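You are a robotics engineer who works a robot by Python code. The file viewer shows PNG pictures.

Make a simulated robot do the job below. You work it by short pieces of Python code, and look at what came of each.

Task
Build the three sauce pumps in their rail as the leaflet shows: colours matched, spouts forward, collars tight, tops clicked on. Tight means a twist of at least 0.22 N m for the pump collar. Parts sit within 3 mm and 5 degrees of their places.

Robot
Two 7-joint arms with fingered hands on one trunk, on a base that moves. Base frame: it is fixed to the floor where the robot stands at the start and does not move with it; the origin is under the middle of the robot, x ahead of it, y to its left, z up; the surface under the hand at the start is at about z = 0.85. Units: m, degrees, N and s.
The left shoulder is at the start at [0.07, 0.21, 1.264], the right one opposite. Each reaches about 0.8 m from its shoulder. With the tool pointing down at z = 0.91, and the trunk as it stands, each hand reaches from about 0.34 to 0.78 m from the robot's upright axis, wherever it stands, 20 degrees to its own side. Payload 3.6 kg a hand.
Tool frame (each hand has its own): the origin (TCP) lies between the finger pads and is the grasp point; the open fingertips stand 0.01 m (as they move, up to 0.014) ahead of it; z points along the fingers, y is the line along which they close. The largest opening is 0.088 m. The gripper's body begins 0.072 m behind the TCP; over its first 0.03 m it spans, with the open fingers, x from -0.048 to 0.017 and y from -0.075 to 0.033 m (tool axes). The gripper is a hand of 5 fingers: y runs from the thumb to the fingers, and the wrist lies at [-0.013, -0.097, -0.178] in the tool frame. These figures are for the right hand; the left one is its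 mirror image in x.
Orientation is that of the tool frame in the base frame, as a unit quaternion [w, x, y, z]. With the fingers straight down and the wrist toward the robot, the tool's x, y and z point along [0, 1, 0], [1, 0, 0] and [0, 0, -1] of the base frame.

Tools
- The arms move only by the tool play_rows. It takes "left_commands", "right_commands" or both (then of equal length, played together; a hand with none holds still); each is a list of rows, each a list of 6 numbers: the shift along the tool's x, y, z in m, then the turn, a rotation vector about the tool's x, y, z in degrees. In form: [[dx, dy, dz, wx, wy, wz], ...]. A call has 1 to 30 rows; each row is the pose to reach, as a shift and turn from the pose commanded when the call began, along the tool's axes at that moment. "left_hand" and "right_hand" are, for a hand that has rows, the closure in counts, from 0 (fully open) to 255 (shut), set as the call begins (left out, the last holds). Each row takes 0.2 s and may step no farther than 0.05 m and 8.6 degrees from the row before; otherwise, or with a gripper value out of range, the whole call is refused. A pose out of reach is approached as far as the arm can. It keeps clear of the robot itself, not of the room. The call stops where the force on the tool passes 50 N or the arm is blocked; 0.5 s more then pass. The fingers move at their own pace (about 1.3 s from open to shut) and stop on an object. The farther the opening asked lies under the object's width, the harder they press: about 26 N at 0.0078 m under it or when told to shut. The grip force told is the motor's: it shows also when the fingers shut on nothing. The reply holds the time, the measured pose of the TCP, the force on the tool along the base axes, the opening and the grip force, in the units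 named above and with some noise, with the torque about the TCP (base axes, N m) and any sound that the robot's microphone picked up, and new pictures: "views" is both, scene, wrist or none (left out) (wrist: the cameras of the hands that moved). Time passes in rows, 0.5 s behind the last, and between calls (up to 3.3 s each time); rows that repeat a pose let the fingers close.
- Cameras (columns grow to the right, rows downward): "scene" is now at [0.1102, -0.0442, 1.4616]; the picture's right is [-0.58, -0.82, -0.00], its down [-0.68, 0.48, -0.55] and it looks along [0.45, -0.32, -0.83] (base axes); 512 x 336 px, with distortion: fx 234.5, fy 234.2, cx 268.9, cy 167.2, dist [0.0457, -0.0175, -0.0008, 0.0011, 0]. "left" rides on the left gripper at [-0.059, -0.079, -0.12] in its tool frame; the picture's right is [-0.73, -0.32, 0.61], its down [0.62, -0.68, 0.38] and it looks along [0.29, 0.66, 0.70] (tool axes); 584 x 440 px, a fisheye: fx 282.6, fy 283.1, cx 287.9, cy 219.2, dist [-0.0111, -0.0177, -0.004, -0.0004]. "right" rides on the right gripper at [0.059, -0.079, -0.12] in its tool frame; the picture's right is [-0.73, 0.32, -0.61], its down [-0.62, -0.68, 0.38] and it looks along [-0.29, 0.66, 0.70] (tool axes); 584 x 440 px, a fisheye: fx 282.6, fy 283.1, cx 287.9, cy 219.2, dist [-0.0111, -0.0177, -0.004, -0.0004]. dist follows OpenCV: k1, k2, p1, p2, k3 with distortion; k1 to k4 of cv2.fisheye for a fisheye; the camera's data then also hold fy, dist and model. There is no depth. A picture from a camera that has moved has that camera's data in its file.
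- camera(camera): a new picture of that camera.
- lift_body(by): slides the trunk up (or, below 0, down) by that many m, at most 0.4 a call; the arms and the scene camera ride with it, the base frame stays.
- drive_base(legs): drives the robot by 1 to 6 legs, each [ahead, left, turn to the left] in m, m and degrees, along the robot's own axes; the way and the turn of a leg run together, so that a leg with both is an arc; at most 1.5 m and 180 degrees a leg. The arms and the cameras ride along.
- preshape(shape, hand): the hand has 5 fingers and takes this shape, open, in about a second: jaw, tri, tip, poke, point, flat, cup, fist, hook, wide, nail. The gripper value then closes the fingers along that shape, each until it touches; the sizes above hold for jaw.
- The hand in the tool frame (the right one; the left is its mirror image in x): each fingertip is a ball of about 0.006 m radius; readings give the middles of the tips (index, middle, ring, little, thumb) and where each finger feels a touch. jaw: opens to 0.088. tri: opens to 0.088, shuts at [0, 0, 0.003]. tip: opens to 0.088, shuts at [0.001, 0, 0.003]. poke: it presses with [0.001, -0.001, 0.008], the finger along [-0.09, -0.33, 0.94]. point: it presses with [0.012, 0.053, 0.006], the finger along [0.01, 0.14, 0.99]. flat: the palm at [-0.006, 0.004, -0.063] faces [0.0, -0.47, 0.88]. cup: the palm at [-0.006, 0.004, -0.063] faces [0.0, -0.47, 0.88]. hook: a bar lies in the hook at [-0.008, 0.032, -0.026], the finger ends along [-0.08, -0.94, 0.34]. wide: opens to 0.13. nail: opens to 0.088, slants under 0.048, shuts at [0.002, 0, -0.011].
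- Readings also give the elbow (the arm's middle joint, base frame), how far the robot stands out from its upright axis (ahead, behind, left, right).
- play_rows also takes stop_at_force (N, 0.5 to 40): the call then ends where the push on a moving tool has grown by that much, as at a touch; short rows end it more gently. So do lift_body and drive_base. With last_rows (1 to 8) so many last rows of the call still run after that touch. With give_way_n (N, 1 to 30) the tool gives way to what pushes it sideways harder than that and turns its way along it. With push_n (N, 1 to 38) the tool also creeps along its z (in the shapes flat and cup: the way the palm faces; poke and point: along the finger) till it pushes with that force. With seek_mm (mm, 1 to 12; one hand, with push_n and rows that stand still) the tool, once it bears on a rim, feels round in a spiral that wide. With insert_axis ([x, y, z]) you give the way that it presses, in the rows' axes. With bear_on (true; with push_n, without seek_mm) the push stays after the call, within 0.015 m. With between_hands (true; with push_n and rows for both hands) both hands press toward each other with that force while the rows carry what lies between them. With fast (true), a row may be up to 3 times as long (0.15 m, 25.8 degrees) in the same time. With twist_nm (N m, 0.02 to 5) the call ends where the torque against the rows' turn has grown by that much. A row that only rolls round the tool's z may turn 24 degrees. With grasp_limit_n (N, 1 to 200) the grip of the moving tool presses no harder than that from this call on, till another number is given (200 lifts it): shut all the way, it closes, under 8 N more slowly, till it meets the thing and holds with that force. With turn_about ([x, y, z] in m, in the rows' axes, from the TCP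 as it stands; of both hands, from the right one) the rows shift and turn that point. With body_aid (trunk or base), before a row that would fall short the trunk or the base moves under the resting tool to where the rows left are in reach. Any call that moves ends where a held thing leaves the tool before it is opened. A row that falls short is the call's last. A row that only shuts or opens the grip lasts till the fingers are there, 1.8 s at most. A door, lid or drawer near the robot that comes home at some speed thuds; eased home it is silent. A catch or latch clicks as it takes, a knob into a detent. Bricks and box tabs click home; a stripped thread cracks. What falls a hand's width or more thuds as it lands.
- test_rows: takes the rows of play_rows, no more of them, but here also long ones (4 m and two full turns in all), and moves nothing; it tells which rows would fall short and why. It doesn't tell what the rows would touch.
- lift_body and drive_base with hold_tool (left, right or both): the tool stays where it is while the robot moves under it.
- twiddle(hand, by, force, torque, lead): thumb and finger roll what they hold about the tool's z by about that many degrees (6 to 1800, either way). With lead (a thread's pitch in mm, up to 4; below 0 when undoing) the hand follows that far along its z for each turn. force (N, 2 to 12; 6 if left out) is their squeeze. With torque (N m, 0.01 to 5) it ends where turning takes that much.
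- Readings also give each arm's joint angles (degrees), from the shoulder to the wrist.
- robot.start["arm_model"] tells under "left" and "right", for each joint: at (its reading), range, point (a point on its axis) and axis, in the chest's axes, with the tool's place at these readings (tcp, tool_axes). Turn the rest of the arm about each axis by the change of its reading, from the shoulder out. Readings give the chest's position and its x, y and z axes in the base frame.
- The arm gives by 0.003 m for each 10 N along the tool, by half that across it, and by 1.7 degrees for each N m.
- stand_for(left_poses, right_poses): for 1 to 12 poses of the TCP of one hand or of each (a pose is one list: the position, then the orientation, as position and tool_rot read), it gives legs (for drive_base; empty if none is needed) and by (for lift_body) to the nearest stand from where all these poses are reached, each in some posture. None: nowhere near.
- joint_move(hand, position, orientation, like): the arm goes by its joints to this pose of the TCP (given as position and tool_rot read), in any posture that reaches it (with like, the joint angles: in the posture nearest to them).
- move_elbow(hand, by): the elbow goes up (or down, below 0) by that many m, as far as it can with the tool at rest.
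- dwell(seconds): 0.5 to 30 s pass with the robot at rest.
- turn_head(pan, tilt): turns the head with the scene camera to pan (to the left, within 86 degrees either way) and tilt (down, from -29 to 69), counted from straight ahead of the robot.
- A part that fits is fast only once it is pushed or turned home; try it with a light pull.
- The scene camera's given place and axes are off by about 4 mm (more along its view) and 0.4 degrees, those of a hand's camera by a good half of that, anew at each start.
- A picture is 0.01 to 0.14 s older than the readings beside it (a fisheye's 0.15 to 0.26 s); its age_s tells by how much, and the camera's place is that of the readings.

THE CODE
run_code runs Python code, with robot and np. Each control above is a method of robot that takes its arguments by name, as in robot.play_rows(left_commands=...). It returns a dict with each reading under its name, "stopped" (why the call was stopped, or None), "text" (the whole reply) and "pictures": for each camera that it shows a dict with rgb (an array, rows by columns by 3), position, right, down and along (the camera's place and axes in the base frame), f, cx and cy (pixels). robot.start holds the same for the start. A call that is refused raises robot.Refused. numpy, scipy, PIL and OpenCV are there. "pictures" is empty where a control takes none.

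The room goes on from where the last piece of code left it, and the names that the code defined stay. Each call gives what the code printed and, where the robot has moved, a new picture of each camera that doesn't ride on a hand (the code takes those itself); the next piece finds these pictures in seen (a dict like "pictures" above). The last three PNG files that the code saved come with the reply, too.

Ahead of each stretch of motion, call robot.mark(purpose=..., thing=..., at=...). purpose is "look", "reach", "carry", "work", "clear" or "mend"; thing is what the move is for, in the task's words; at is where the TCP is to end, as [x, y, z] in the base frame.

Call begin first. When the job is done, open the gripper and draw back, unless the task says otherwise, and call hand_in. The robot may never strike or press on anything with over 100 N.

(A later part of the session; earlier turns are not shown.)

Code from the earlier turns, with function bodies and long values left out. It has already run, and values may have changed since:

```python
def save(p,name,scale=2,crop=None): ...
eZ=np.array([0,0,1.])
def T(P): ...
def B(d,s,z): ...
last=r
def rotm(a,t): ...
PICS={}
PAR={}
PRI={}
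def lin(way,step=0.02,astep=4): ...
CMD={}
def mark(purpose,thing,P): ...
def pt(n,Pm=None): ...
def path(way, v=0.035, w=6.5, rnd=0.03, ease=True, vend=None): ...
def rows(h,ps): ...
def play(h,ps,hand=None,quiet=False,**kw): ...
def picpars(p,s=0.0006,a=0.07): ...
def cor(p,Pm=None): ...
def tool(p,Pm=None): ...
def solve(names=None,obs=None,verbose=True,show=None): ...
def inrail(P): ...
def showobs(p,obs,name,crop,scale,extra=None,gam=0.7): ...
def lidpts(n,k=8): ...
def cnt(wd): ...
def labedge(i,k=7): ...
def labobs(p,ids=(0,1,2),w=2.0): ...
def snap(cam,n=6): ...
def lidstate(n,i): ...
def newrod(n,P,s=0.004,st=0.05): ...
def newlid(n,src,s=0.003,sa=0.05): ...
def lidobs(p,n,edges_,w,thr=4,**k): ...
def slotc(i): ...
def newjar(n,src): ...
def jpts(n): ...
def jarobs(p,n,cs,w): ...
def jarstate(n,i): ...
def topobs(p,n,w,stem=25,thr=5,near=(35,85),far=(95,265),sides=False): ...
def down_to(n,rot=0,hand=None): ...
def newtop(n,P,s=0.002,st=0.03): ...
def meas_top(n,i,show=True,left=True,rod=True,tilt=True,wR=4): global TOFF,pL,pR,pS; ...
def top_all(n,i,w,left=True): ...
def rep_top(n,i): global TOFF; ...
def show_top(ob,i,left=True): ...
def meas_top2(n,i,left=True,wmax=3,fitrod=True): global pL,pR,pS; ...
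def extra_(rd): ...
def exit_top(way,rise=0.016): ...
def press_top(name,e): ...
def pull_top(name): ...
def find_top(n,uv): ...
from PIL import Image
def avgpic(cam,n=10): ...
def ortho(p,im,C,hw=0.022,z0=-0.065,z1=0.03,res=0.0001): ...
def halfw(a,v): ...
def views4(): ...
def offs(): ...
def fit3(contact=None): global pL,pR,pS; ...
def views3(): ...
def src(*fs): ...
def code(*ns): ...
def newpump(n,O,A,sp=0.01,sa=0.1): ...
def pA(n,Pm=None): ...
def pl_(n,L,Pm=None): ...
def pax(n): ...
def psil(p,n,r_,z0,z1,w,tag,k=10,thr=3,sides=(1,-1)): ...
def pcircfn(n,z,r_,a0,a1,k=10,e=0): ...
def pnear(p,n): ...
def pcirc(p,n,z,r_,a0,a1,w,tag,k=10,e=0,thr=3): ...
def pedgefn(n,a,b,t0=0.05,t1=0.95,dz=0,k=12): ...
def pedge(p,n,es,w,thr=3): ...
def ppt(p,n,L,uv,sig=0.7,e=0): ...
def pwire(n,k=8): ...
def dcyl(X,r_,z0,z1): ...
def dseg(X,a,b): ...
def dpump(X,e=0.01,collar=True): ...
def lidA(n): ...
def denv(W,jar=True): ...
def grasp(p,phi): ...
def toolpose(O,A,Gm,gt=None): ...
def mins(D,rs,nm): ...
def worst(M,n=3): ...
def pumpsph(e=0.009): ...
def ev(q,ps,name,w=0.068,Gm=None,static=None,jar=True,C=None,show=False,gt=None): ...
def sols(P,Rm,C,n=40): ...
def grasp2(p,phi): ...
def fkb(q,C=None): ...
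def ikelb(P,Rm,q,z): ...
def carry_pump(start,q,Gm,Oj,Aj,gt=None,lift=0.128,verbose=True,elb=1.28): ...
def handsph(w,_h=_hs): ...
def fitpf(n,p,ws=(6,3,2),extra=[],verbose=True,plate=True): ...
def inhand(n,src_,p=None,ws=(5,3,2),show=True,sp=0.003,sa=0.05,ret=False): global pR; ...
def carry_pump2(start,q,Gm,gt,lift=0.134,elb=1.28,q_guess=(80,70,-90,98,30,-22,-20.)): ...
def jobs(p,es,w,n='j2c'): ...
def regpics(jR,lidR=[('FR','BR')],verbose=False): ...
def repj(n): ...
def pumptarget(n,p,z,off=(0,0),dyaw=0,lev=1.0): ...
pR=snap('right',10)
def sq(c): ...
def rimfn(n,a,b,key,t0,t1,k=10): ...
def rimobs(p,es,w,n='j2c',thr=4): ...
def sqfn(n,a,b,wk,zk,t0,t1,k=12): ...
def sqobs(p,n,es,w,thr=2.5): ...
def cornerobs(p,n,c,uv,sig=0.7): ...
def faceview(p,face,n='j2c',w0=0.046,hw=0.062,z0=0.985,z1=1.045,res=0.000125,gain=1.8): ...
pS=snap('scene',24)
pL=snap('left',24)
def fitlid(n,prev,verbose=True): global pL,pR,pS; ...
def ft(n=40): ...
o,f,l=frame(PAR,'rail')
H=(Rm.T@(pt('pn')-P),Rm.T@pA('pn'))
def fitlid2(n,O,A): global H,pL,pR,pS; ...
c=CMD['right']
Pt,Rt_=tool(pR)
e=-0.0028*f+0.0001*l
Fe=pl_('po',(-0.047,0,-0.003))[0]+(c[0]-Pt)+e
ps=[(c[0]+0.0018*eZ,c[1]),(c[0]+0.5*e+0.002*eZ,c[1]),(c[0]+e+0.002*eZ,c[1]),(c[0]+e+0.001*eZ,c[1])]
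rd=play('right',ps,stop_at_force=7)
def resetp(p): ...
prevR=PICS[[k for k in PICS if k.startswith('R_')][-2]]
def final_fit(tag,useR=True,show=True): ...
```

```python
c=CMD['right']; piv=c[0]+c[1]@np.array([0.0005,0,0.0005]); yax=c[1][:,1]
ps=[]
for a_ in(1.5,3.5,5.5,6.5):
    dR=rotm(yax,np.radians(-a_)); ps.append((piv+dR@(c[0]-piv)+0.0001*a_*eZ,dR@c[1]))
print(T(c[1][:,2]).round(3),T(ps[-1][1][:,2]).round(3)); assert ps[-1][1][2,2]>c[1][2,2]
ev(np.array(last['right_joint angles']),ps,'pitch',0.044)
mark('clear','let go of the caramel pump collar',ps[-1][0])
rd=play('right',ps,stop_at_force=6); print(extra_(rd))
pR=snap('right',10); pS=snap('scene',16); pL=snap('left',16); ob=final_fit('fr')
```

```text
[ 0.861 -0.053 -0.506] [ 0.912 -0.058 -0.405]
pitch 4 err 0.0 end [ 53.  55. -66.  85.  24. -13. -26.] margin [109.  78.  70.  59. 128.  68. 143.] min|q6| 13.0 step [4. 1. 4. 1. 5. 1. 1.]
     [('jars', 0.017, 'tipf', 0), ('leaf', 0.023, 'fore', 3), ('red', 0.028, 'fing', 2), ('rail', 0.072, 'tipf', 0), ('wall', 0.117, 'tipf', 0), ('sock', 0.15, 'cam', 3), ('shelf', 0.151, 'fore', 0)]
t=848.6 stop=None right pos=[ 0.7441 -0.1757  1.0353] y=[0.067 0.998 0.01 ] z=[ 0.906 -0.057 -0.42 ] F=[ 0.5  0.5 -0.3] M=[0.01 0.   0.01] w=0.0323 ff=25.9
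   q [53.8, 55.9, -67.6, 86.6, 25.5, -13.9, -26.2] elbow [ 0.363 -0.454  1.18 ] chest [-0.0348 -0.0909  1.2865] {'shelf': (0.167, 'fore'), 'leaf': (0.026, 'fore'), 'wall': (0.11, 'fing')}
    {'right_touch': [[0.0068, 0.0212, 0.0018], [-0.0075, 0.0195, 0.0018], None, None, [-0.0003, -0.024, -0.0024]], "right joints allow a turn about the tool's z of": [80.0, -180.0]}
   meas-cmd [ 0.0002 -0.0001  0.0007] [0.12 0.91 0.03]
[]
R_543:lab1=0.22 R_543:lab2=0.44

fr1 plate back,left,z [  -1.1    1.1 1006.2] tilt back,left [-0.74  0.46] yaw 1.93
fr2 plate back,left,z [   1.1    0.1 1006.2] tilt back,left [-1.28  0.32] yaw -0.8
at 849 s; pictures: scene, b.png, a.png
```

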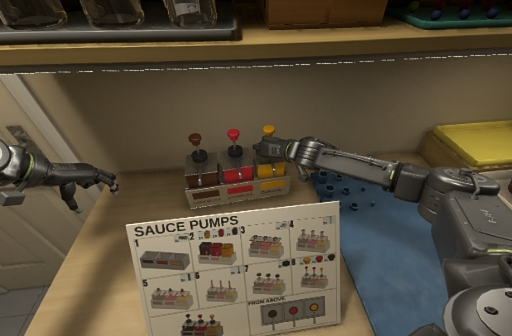

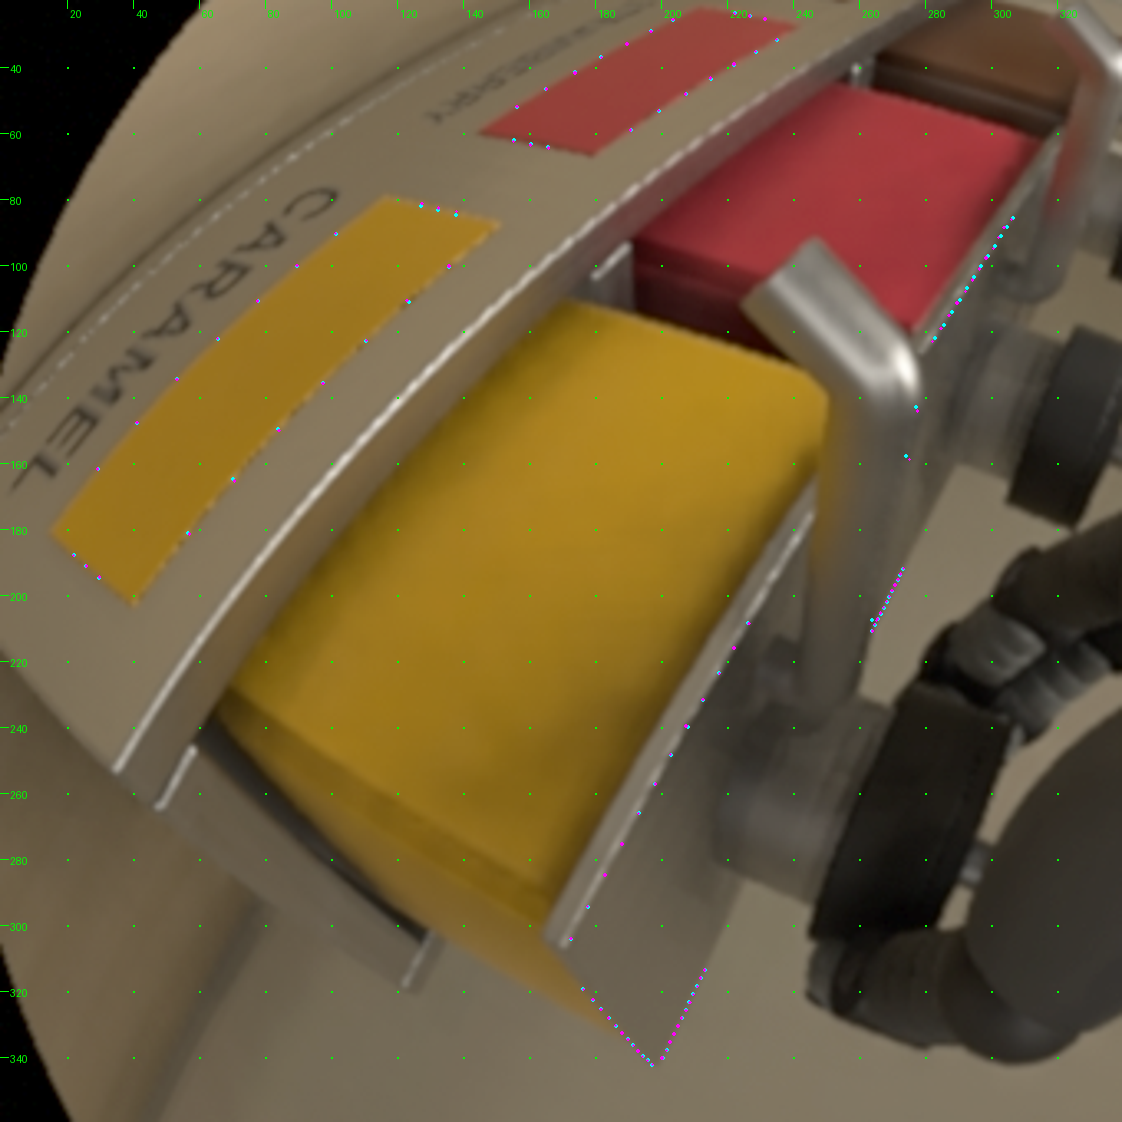

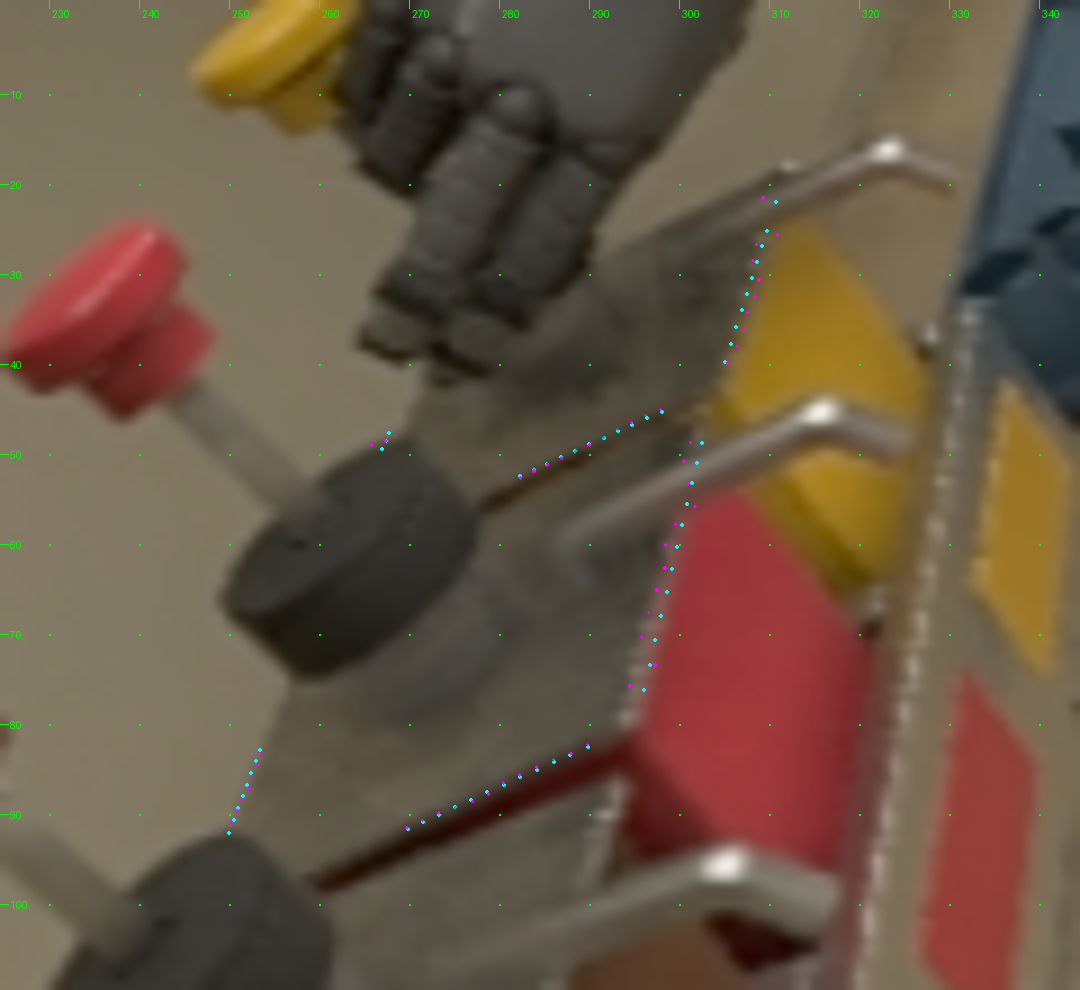

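```python
c=CMD['right']
rd=play('right',[c]*3,cnt(0.068)); print(extra_(rd),rd['right_fingertips'],rd.get('right_mean force'),rd.get('right_touch'))
pR=snap('right',10); pS=snap('scene',16); pL=snap('left',16); ob=final_fit('fs')
P,Rm=tool(pR); Xh,rh,nh=handsph(rd['right_width']); print(worst(mins(dpump((P+Xh@Rm.T-pt('fs2'))@pA('fs2'),e=0.002),rh,nh),5))
```

```text
t=850.5 stop=None right pos=[ 0.7447 -0.1762  1.0342] y=[0.067 0.998 0.01 ] z=[ 0.906 -0.057 -0.42 ] F=[-0.5  0.1 -0.5] M=[ 0.    0.   -0.03] w=0.068 ff=0.0
   q [53.7, 55.7, -67.5, 86.5, 25.3, -13.8, -26.2] elbow [ 0.363 -0.454  1.18 ] chest [-0.035  -0.0908  1.2865] {'shelf': (0.167, 'fore'), 'leaf': (0.025, 'fore'), 'wall': (0.11, 'fing')}
    {'left_mean force': [0.1, 0.02, 0.09], 'right_mean force': [-0.15, 0.2, 0.26], "right joints allow a turn about the tool's z of": [80.0, -180.0]}
   meas-cmd [ 0.0007 -0.0006 -0.0004] [0.12 0.91 0.03]
[] [[0.0065, 0.0399, 0.0037], [-0.0075, 0.0403, 0.003], [-0.0208, -0.006, -0.0463], [-0.0298, -0.0071, -0.0525], [0.0002, -0.0411, 0.0017]] [-0.15, 0.2, 0.26] None
R_546:lab1=0.13 R_546:lab2=0.55

fs1 plate back,left,z [   1.7   -1.3 1005.5] tilt back,left [-0.49  0.88] yaw 1.34
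fs2 plate back,left,z [   1.5   -0.4 1005.5] tilt back,left [-0.31  0.16] yaw -0.77
[(0.005, 'top', 'ring2'), (0.008, 'collar', 'tipt'), (0.009, 'rod', 'ring2'), (0.013, 'neck', 'tipt'), (0.013, 'plate', 'tipf')]
at 850 s; pictures: scene, b.png, a.png
```

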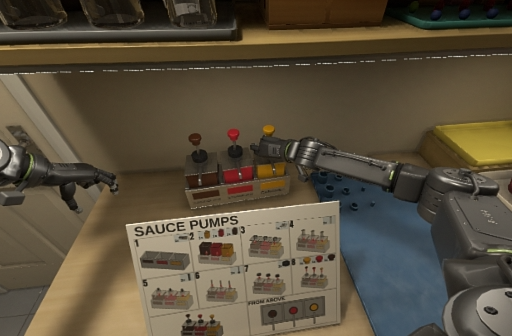

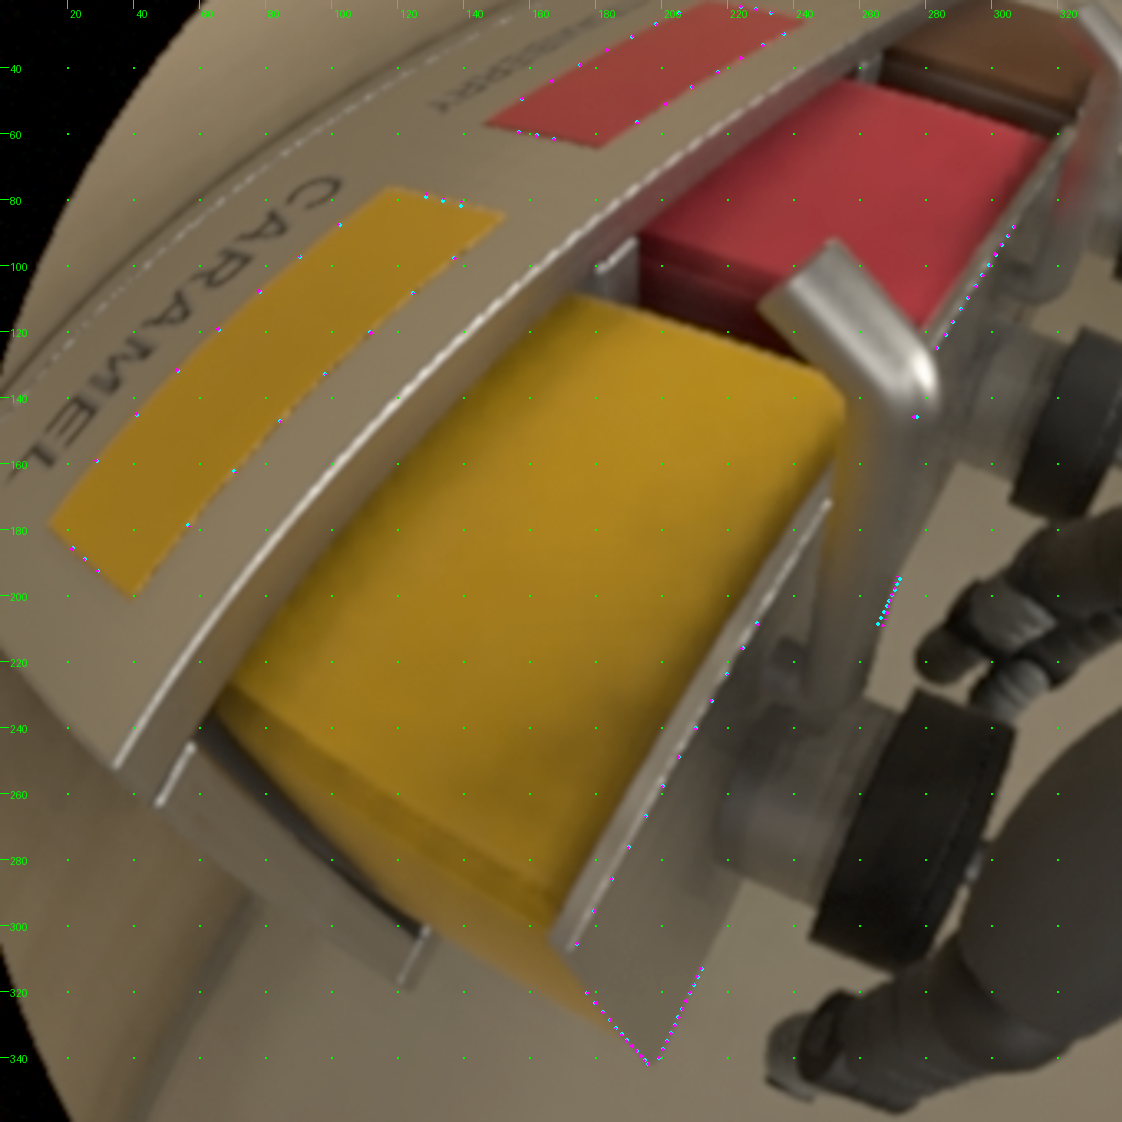

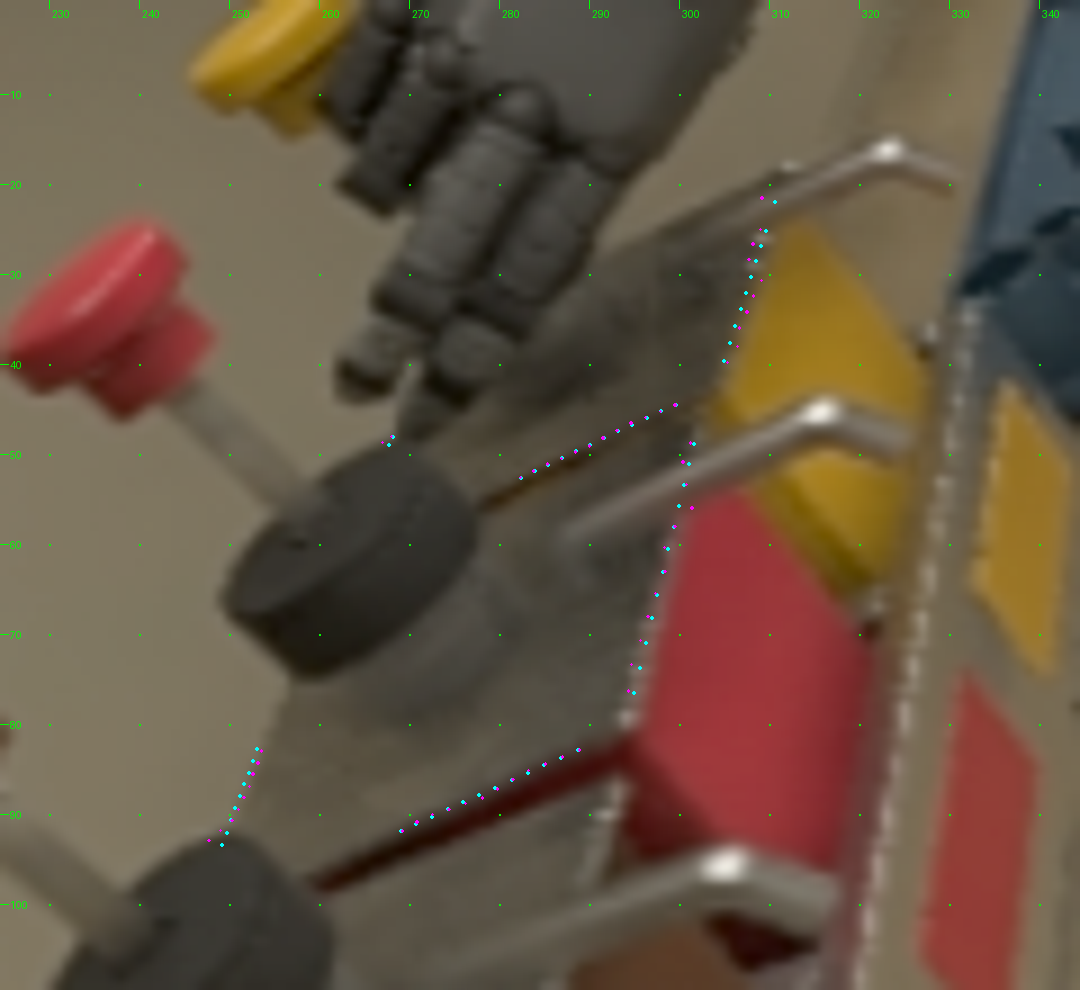

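```python
c=CMD['right']; P,Rm=tool(pR); dP=P-c[0]
w1=c[0]-0.05*c[1][:,2]+0.004*eZ; w2=w1+B(-0.025,-0.05,0.025); w3=B(0.63,-0.36,1.10)
ps=path([c,(w1,c[1]),(w2,c[1]),(w3,c[1])],v=0.024,rnd=0.02,vend=0.006)
for p_ in ps: print(T(p_[0]-c[0]).round(3),end=' ')
print()
fine=lin([c]+ps,0.004)
ev(np.array(last['right_joint angles']),[(p_+dP,r_) for p_,r_ in fine],'out',0.068,static=(pt('fs2'),pA('fs2'),0.002))
ev(np.array(last['right_joint angles']),[(p_+dP,r_) for p_,r_ in fine[8:]],'out2',0.068,static=(pt('fs2'),pA('fs2'),0.002))
print(robot.test_rows(right_commands=rows('right',ps))['text'][:60])
```

```text
[-0.009  0.001  0.005] [-0.025  0.002  0.013] [-0.043 -0.     0.024] [-0.055 -0.015  0.033] [-0.064 -0.033  0.042] [-0.072 -0.053  0.049] [-0.079 -0.074  0.052] [-0.086 -0.096  0.055] [-0.093 -0.117  0.057] [-0.099 -0.138  0.06 ] [-0.106 -0.16   0.062] [-0.111 -0.175  0.064] [-0.114 -0.184  0.065] 
out 70 err 0.0 end [  28.   98.  -54.  110. -109.   -9.  122.] margin [80. 49. 82. 33. 55. 60. 50.] min|q6| 4.0 step [ 4.  1.  5.  1. 13.  1. 13.]
     [('P.collar', 0.007, 'tipt', 0), ('P.top', 0.009, 'ring2', 0), ('P.rod', 0.012, 'ring2', 0), ('leaf', 0.014, 'fore', 9), ('P.neck', 0.014, 'tipt', 0), ('P.plate', 0.015, 'tipf', 0), ('jars', 0.017, 'tipf', 0)]
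out2 62 err 0.0 end [  27.   98.  -54.  110. -109.   -9.  122.] margin [79. 49. 86. 33. 55. 60. 50.] min|q6| 4.0 step [ 6.  3.  6.  8. 13.  5. 13.]
     [('leaf', 0.014, 'fore', 1), ('P.collar', 0.015, 'tipt', 0), ('P.top', 0.027, 'ring', 0), ('P.neck', 0.027, 'tipt', 0), ('P.plate', 0.028, 'tipf', 0), ('jars', 0.031, 'tipf', 0), ('red', 0.032, 'tipf', 0)]
every row is in reach
right fingertips at the last pose, as
at 850 s; pictures: scene
```

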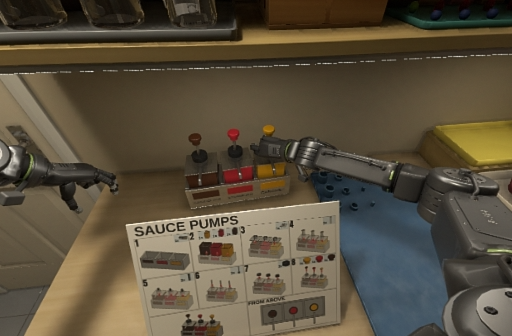

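```python
def outp(a1,a2,a3,y3,w3):
    w1=c[0]-0.048*c[1][:,2]+0.007*eZ; w2=w1+B(-0.02,-0.045,0.025); R_=lambda a,y:rotm(eZ,np.radians(y))@rotm(c[1][:,1],np.radians(a))@c[1]
    return path([c,(w1,R_(a1,0)),(w2,R_(a2,y3*0.4)),(B(*w3),R_(a3,y3))],v=0.024,rnd=0.02,vend=0.006)
for args in((5,12,25,0,(0.64,-0.33,1.09)),(6,14,30,-10,(0.64,-0.33,1.09)),(6,14,30,10,(0.64,-0.33,1.09))):
    ps=outp(*args); fine=lin([c]+ps,0.004); print(args)
    ev(np.array(last['right_joint angles']),[(p_+dP,r_) for p_,r_ in fine],'out',0.068,static=(pt('fs2'),pA('fs2'),0.002))
```

```text
(5, 12, 25, 0, (0.64, -0.33, 1.09))
out 58 err 0.0 end [ 69.  87. -78. 101. 108. -30. -81.] margin [101.  60.  67.  40.  56.  51.  91.] min|q6| 14.0 step [1. 1. 1. 1. 2. 1. 2.]
     [('P.collar', 0.007, 'tipt', 0), ('P.top', 0.008, 'ring2', 0), ('P.rod', 0.012, 'ring2', 0), ('P.neck', 0.014, 'tipt', 0), ('P.plate', 0.015, 'tipf', 0), ('jars', 0.018, 'tipf', 0), ('leaf', 0.022, 'fore', 0)]
(6, 14, 30, -10, (0.64, -0.33, 1.09))
out 58 err 0.0 end [ 67.  86. -74. 104.  91. -33. -55.] margin [103.  61.  72.  38.  73.  48. 117.] min|q6| 14.0 step [1. 1. 1. 1. 1. 1. 1.]
     [('P.collar', 0.007, 'tipt', 0), ('P.top', 0.008, 'ring2', 0), ('P.rod', 0.012, 'ring2', 0), ('P.neck', 0.014, 'tipt', 0), ('P.plate', 0.015, 'tipf', 0), ('jars', 0.018, 'tipf', 0), ('red', 0.022, 'fing', 0)]
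(6, 14, 30, 10, (0.64, -0.33, 1.09))
out 58 err 0.0 end [ 73.  84. -79.  92. 124. -44. -99.] margin [96. 63. 62. 43. 40. 37. 73.] min|q6| 14.0 step [1. 1. 1. 1. 4. 1. 3.]
     [('P.collar', 0.007, 'tipt', 0), ('P.top', 0.008, 'ring2', 0), ('P.rod', 0.012, 'ring2', 0), ('P.neck', 0.014, 'tipt', 0), ('P.plate', 0.015, 'tipf', 0), ('jars', 0.018, 'tipf', 0), ('red', 0.022, 'fing', 0)]
at 850 s; pictures: none, as the robot has not moved
```

```python
ps=outp(5,12,25,0,(0.64,-0.33,1.09))
assert 'every row is in reach' in robot.test_rows(right_commands=rows('right',ps))['text']
mark('clear','draw back from the caramel pump',ps[-1][0])
first=[(p_,r_) for p_,r_ in ps[:3]]
rd=play('right',ps,stop_at_force=2.5); print(extra_(rd))
pR=snap('right',10); pS=snap('scene',16); pL=snap('left',16)
save(pR,'b.png',2); save(pS,'a.png',7,(170,105,330,215)); save(pL,'c.png',5,(180,0,380,210))
```

```text
t=859.8 stop=None right pos=[ 0.6402 -0.3317  1.0906] y=[0.068 0.998 0.018] z=[ 0.653 -0.031 -0.757] F=[-0.4  0.7 -0.5] M=[ 0.05  0.02 -0.03] w=0.068 ff=0.1
   q [67.2, 87.6, -75.7, 102.0, 108.0, -30.7, -80.3] elbow [ 0.263 -0.552  1.278] chest [-0.0354 -0.0901  1.2848] {'shelf': (0.068, 'wrist'), 'leaf': (0.109, 'cam'), 'wall': (0.204, 'fing')}
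    {"right joints allow a turn about the tool's z of": [20.0, -150.0]}
   meas-cmd [ 0.0002 -0.0017  0.0006] [ 0.54  0.27 -0.04]
[]
at 860 s; pictures: scene, b.png, a.png, c.png
```

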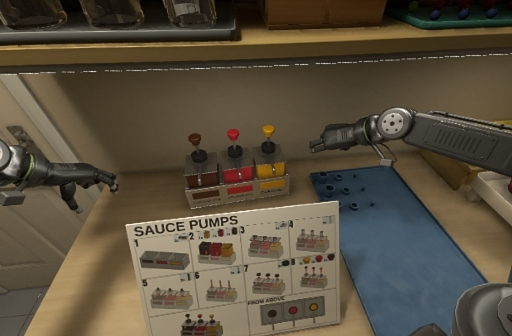

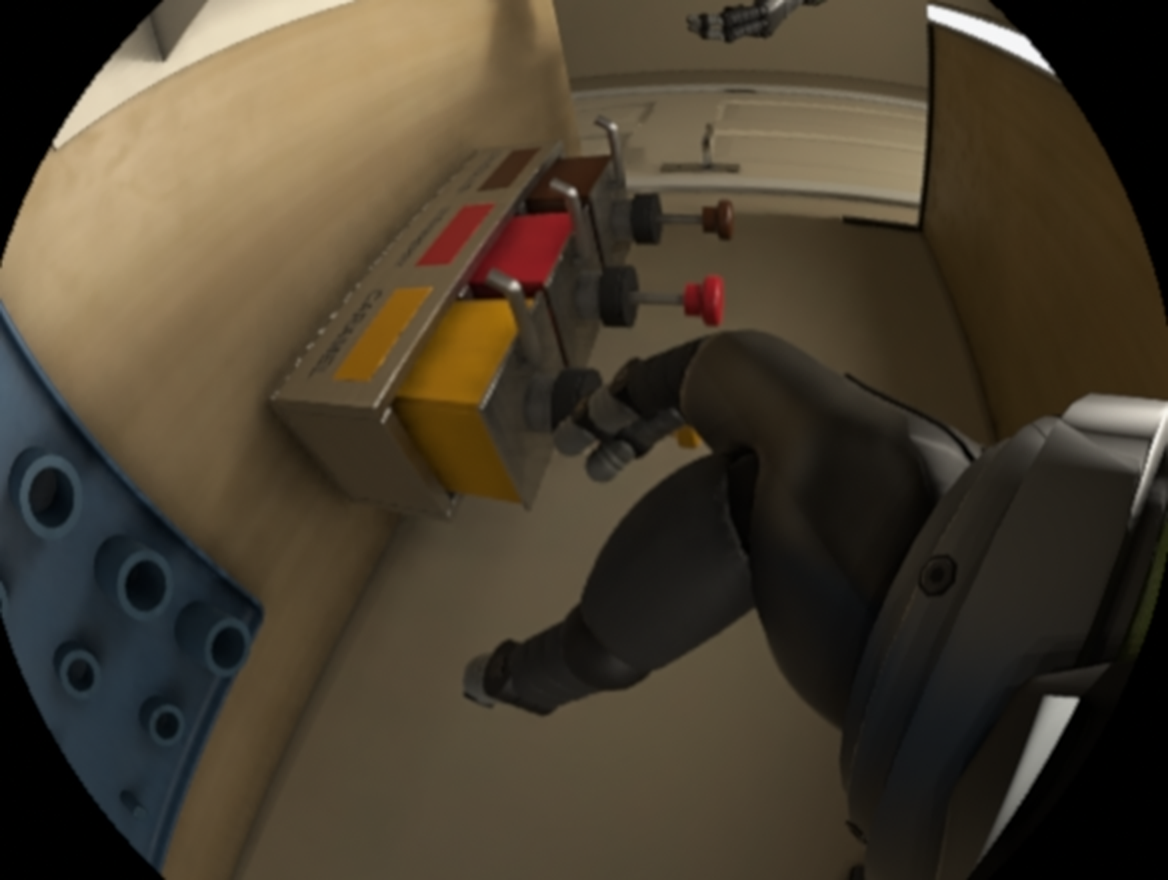

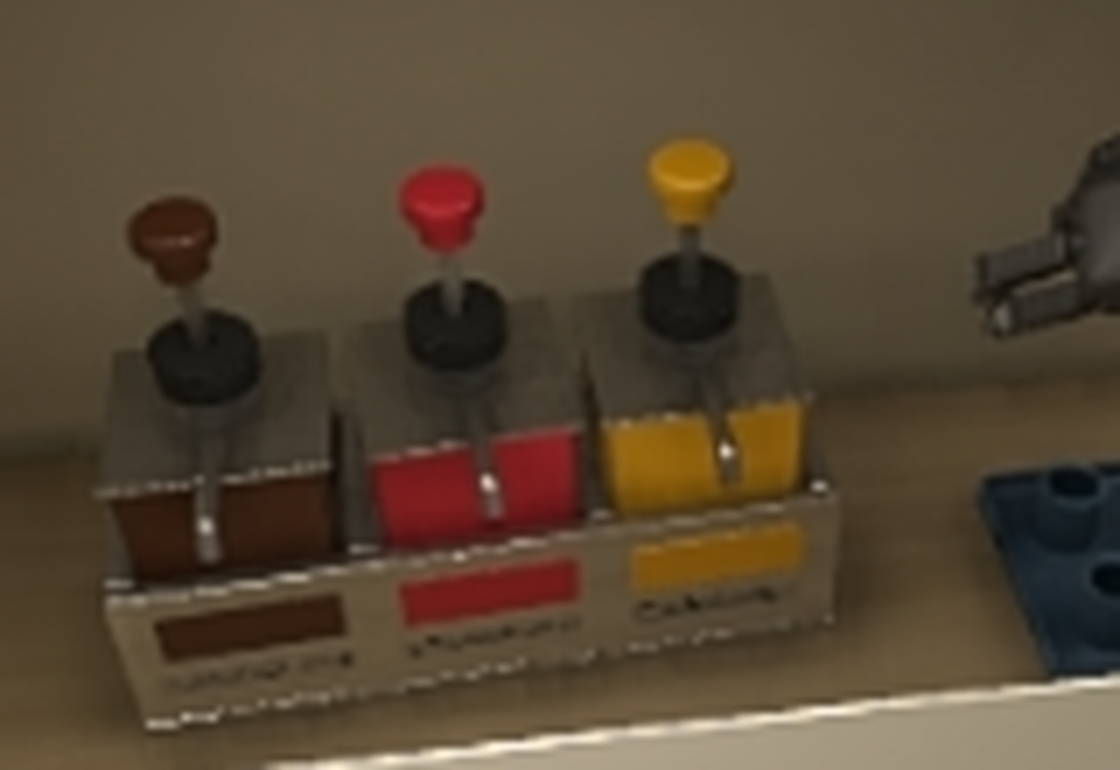

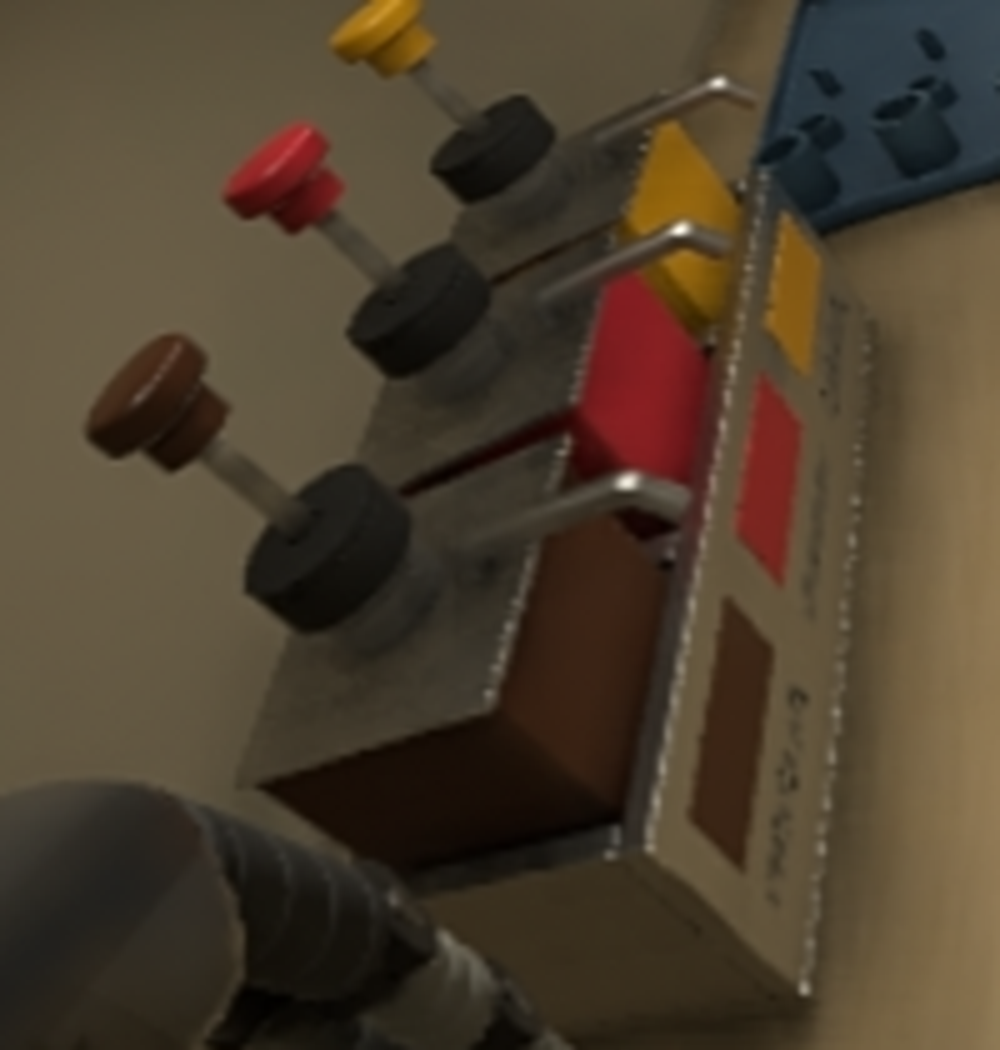

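```python
pL=snap('left',24); pS=snap('scene',24)
for p_ in(pS,pL,pR):
    for w in(4,2,1.5): solve(picpars(p_),[o for o in labobs(p_,w=w if p_ is pR else min(w,2)) if len(o[2])],verbose=False)
outs=[]
for p_ in(pL,pS):
    row=[]
    for i in range(3):
        C_=slotc(i)+1.0917*eZ
        o_,a,z,r=ortho(cor(p_),p_['rgb'].astype(float),C_,hw=0.028,z0=-0.095,z1=0.035,res=0.000175); o_=np.clip(o_*1.8,0,255).astype(np.uint8)
        for zz in(1.107,1.0822,1.042,1.0248): o_[int((1.0917+0.035-zz)/0.000175),::5]=(0,255,255)
        o_[::6,o_.shape[1]//2]=(0,255,0); row.append(o_)
    outs.append(np.hstack(row))
Image.fromarray(np.hstack(outs)).save('a.png')
for i in range(3):
    n='ft%d'%i; ns=newrod(n,slotc(i)+1.107*eZ,0.004,0.01)
    for w in(4,2,1.5):
        ob=topobs(pL,n,w,stem=75,near=(0,80) if i<2 else (0,50),far=(120,240),sides=(0.015,0.023))+topobs(pS,n,min(w,1.5),stem=70,near=None,far=(100,260))
        if i<2: ob+=topobs(pR,n,w,stem=75,near=None,far=(100,260),sides=(0.015,0.023))
        solve(ns,ob,verbose=False)
    print(n,((inrail(pt(n))[0]-[0,(1-i)*PAR['rail.p'],0])*1e3).round(1))
```

```text
ft0 [  -2.     0.2 1107. ]
ft1 [   0.9   -0.1 1106.7]
ft2 [   0.3    1.5 1106. ]
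at 860 s; pictures: a.png
```

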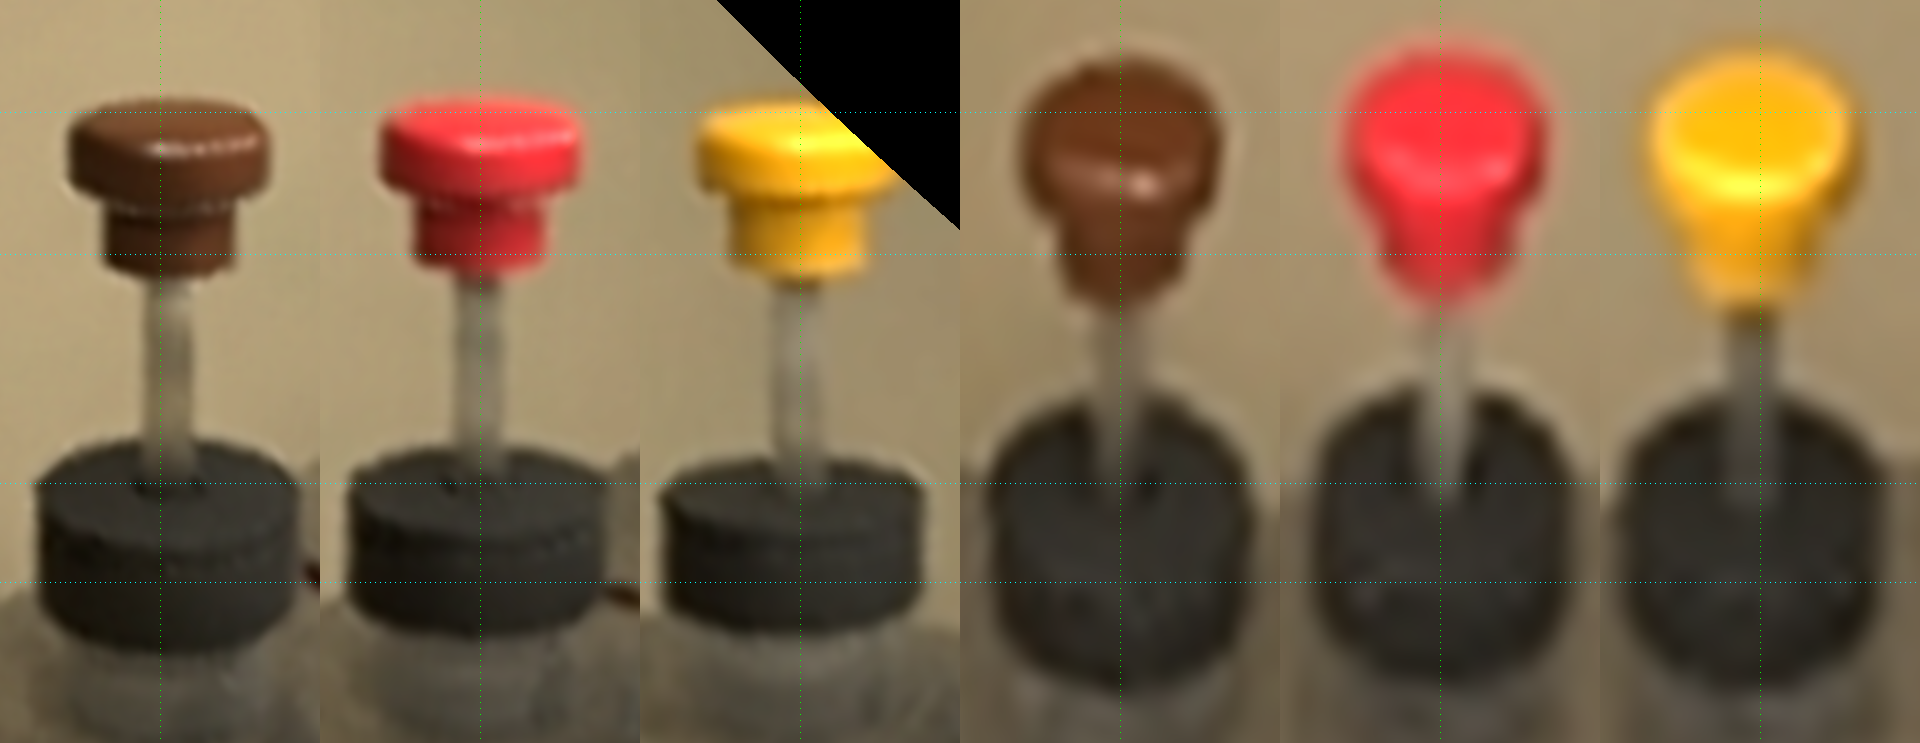

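```python
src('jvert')
ob=[]
for i in range(3):
    n='fl%d'%i; ns=newlid(n,'m%d'%i)
    for w in(4,2.5,1.5):
        o_=lidobs(pL,n,[('BL','BR',0.1,0.4),('FL','FR',0.1,0.9),('FL','BL',0.1,0.6)],min(w,2))+lidobs(pS,n,[('FL','FR',0.05,0.4),('FL','FR',0.65,0.95),('FL','BL',0.05,0.7),('FR','BR',0.05,0.7)],1.2)
        o_+=lidobs(pR,n,[('FR','BR',0.05,0.9),('FL','FR',0.6,0.95)]+([('BR','BL',0.05,0.4)] if i==2 else []),w)
        solve(ns,o_,verbose=False)
    lidstate(n,i); ob+=o_
nj=newjar('j2d','j2c')
for w in(3,2,1.5):
    oj=jarobs(pR,'j2d',[('FL',),('BR',),('FR',)],w)+jarobs(pL,'j2d',[('FR',),('FL',)],min(w,2))
    solve(nj,oj,verbose=w<2)
jarstate('j2d',2)
showobs(pR,ob+oj,'b.png',(125,50,340,275),5); showobs(pL,ob+oj,'c.png',(215,0,365,190),5.5)
first=robot.start['pictures']['scene']['rgb'] if 'scene' in robot.start['pictures'] else None
old=PICS['S_513']; 
Image.fromarray(np.vstack([old['rgb'],pS['rgb']])).resize((1024,1344)).save('a.png')
```

```text
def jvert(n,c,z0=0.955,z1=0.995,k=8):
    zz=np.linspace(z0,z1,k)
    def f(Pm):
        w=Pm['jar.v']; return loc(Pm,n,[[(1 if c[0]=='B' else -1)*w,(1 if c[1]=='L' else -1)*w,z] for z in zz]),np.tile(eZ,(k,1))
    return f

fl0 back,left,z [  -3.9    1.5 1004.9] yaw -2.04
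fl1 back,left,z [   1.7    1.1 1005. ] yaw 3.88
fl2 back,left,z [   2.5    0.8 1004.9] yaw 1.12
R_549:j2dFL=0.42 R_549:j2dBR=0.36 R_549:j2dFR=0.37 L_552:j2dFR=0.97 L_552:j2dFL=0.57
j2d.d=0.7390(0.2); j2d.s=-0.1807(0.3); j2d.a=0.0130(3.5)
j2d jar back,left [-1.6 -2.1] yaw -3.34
at 860 s; pictures: b.png, c.png, a.png
```

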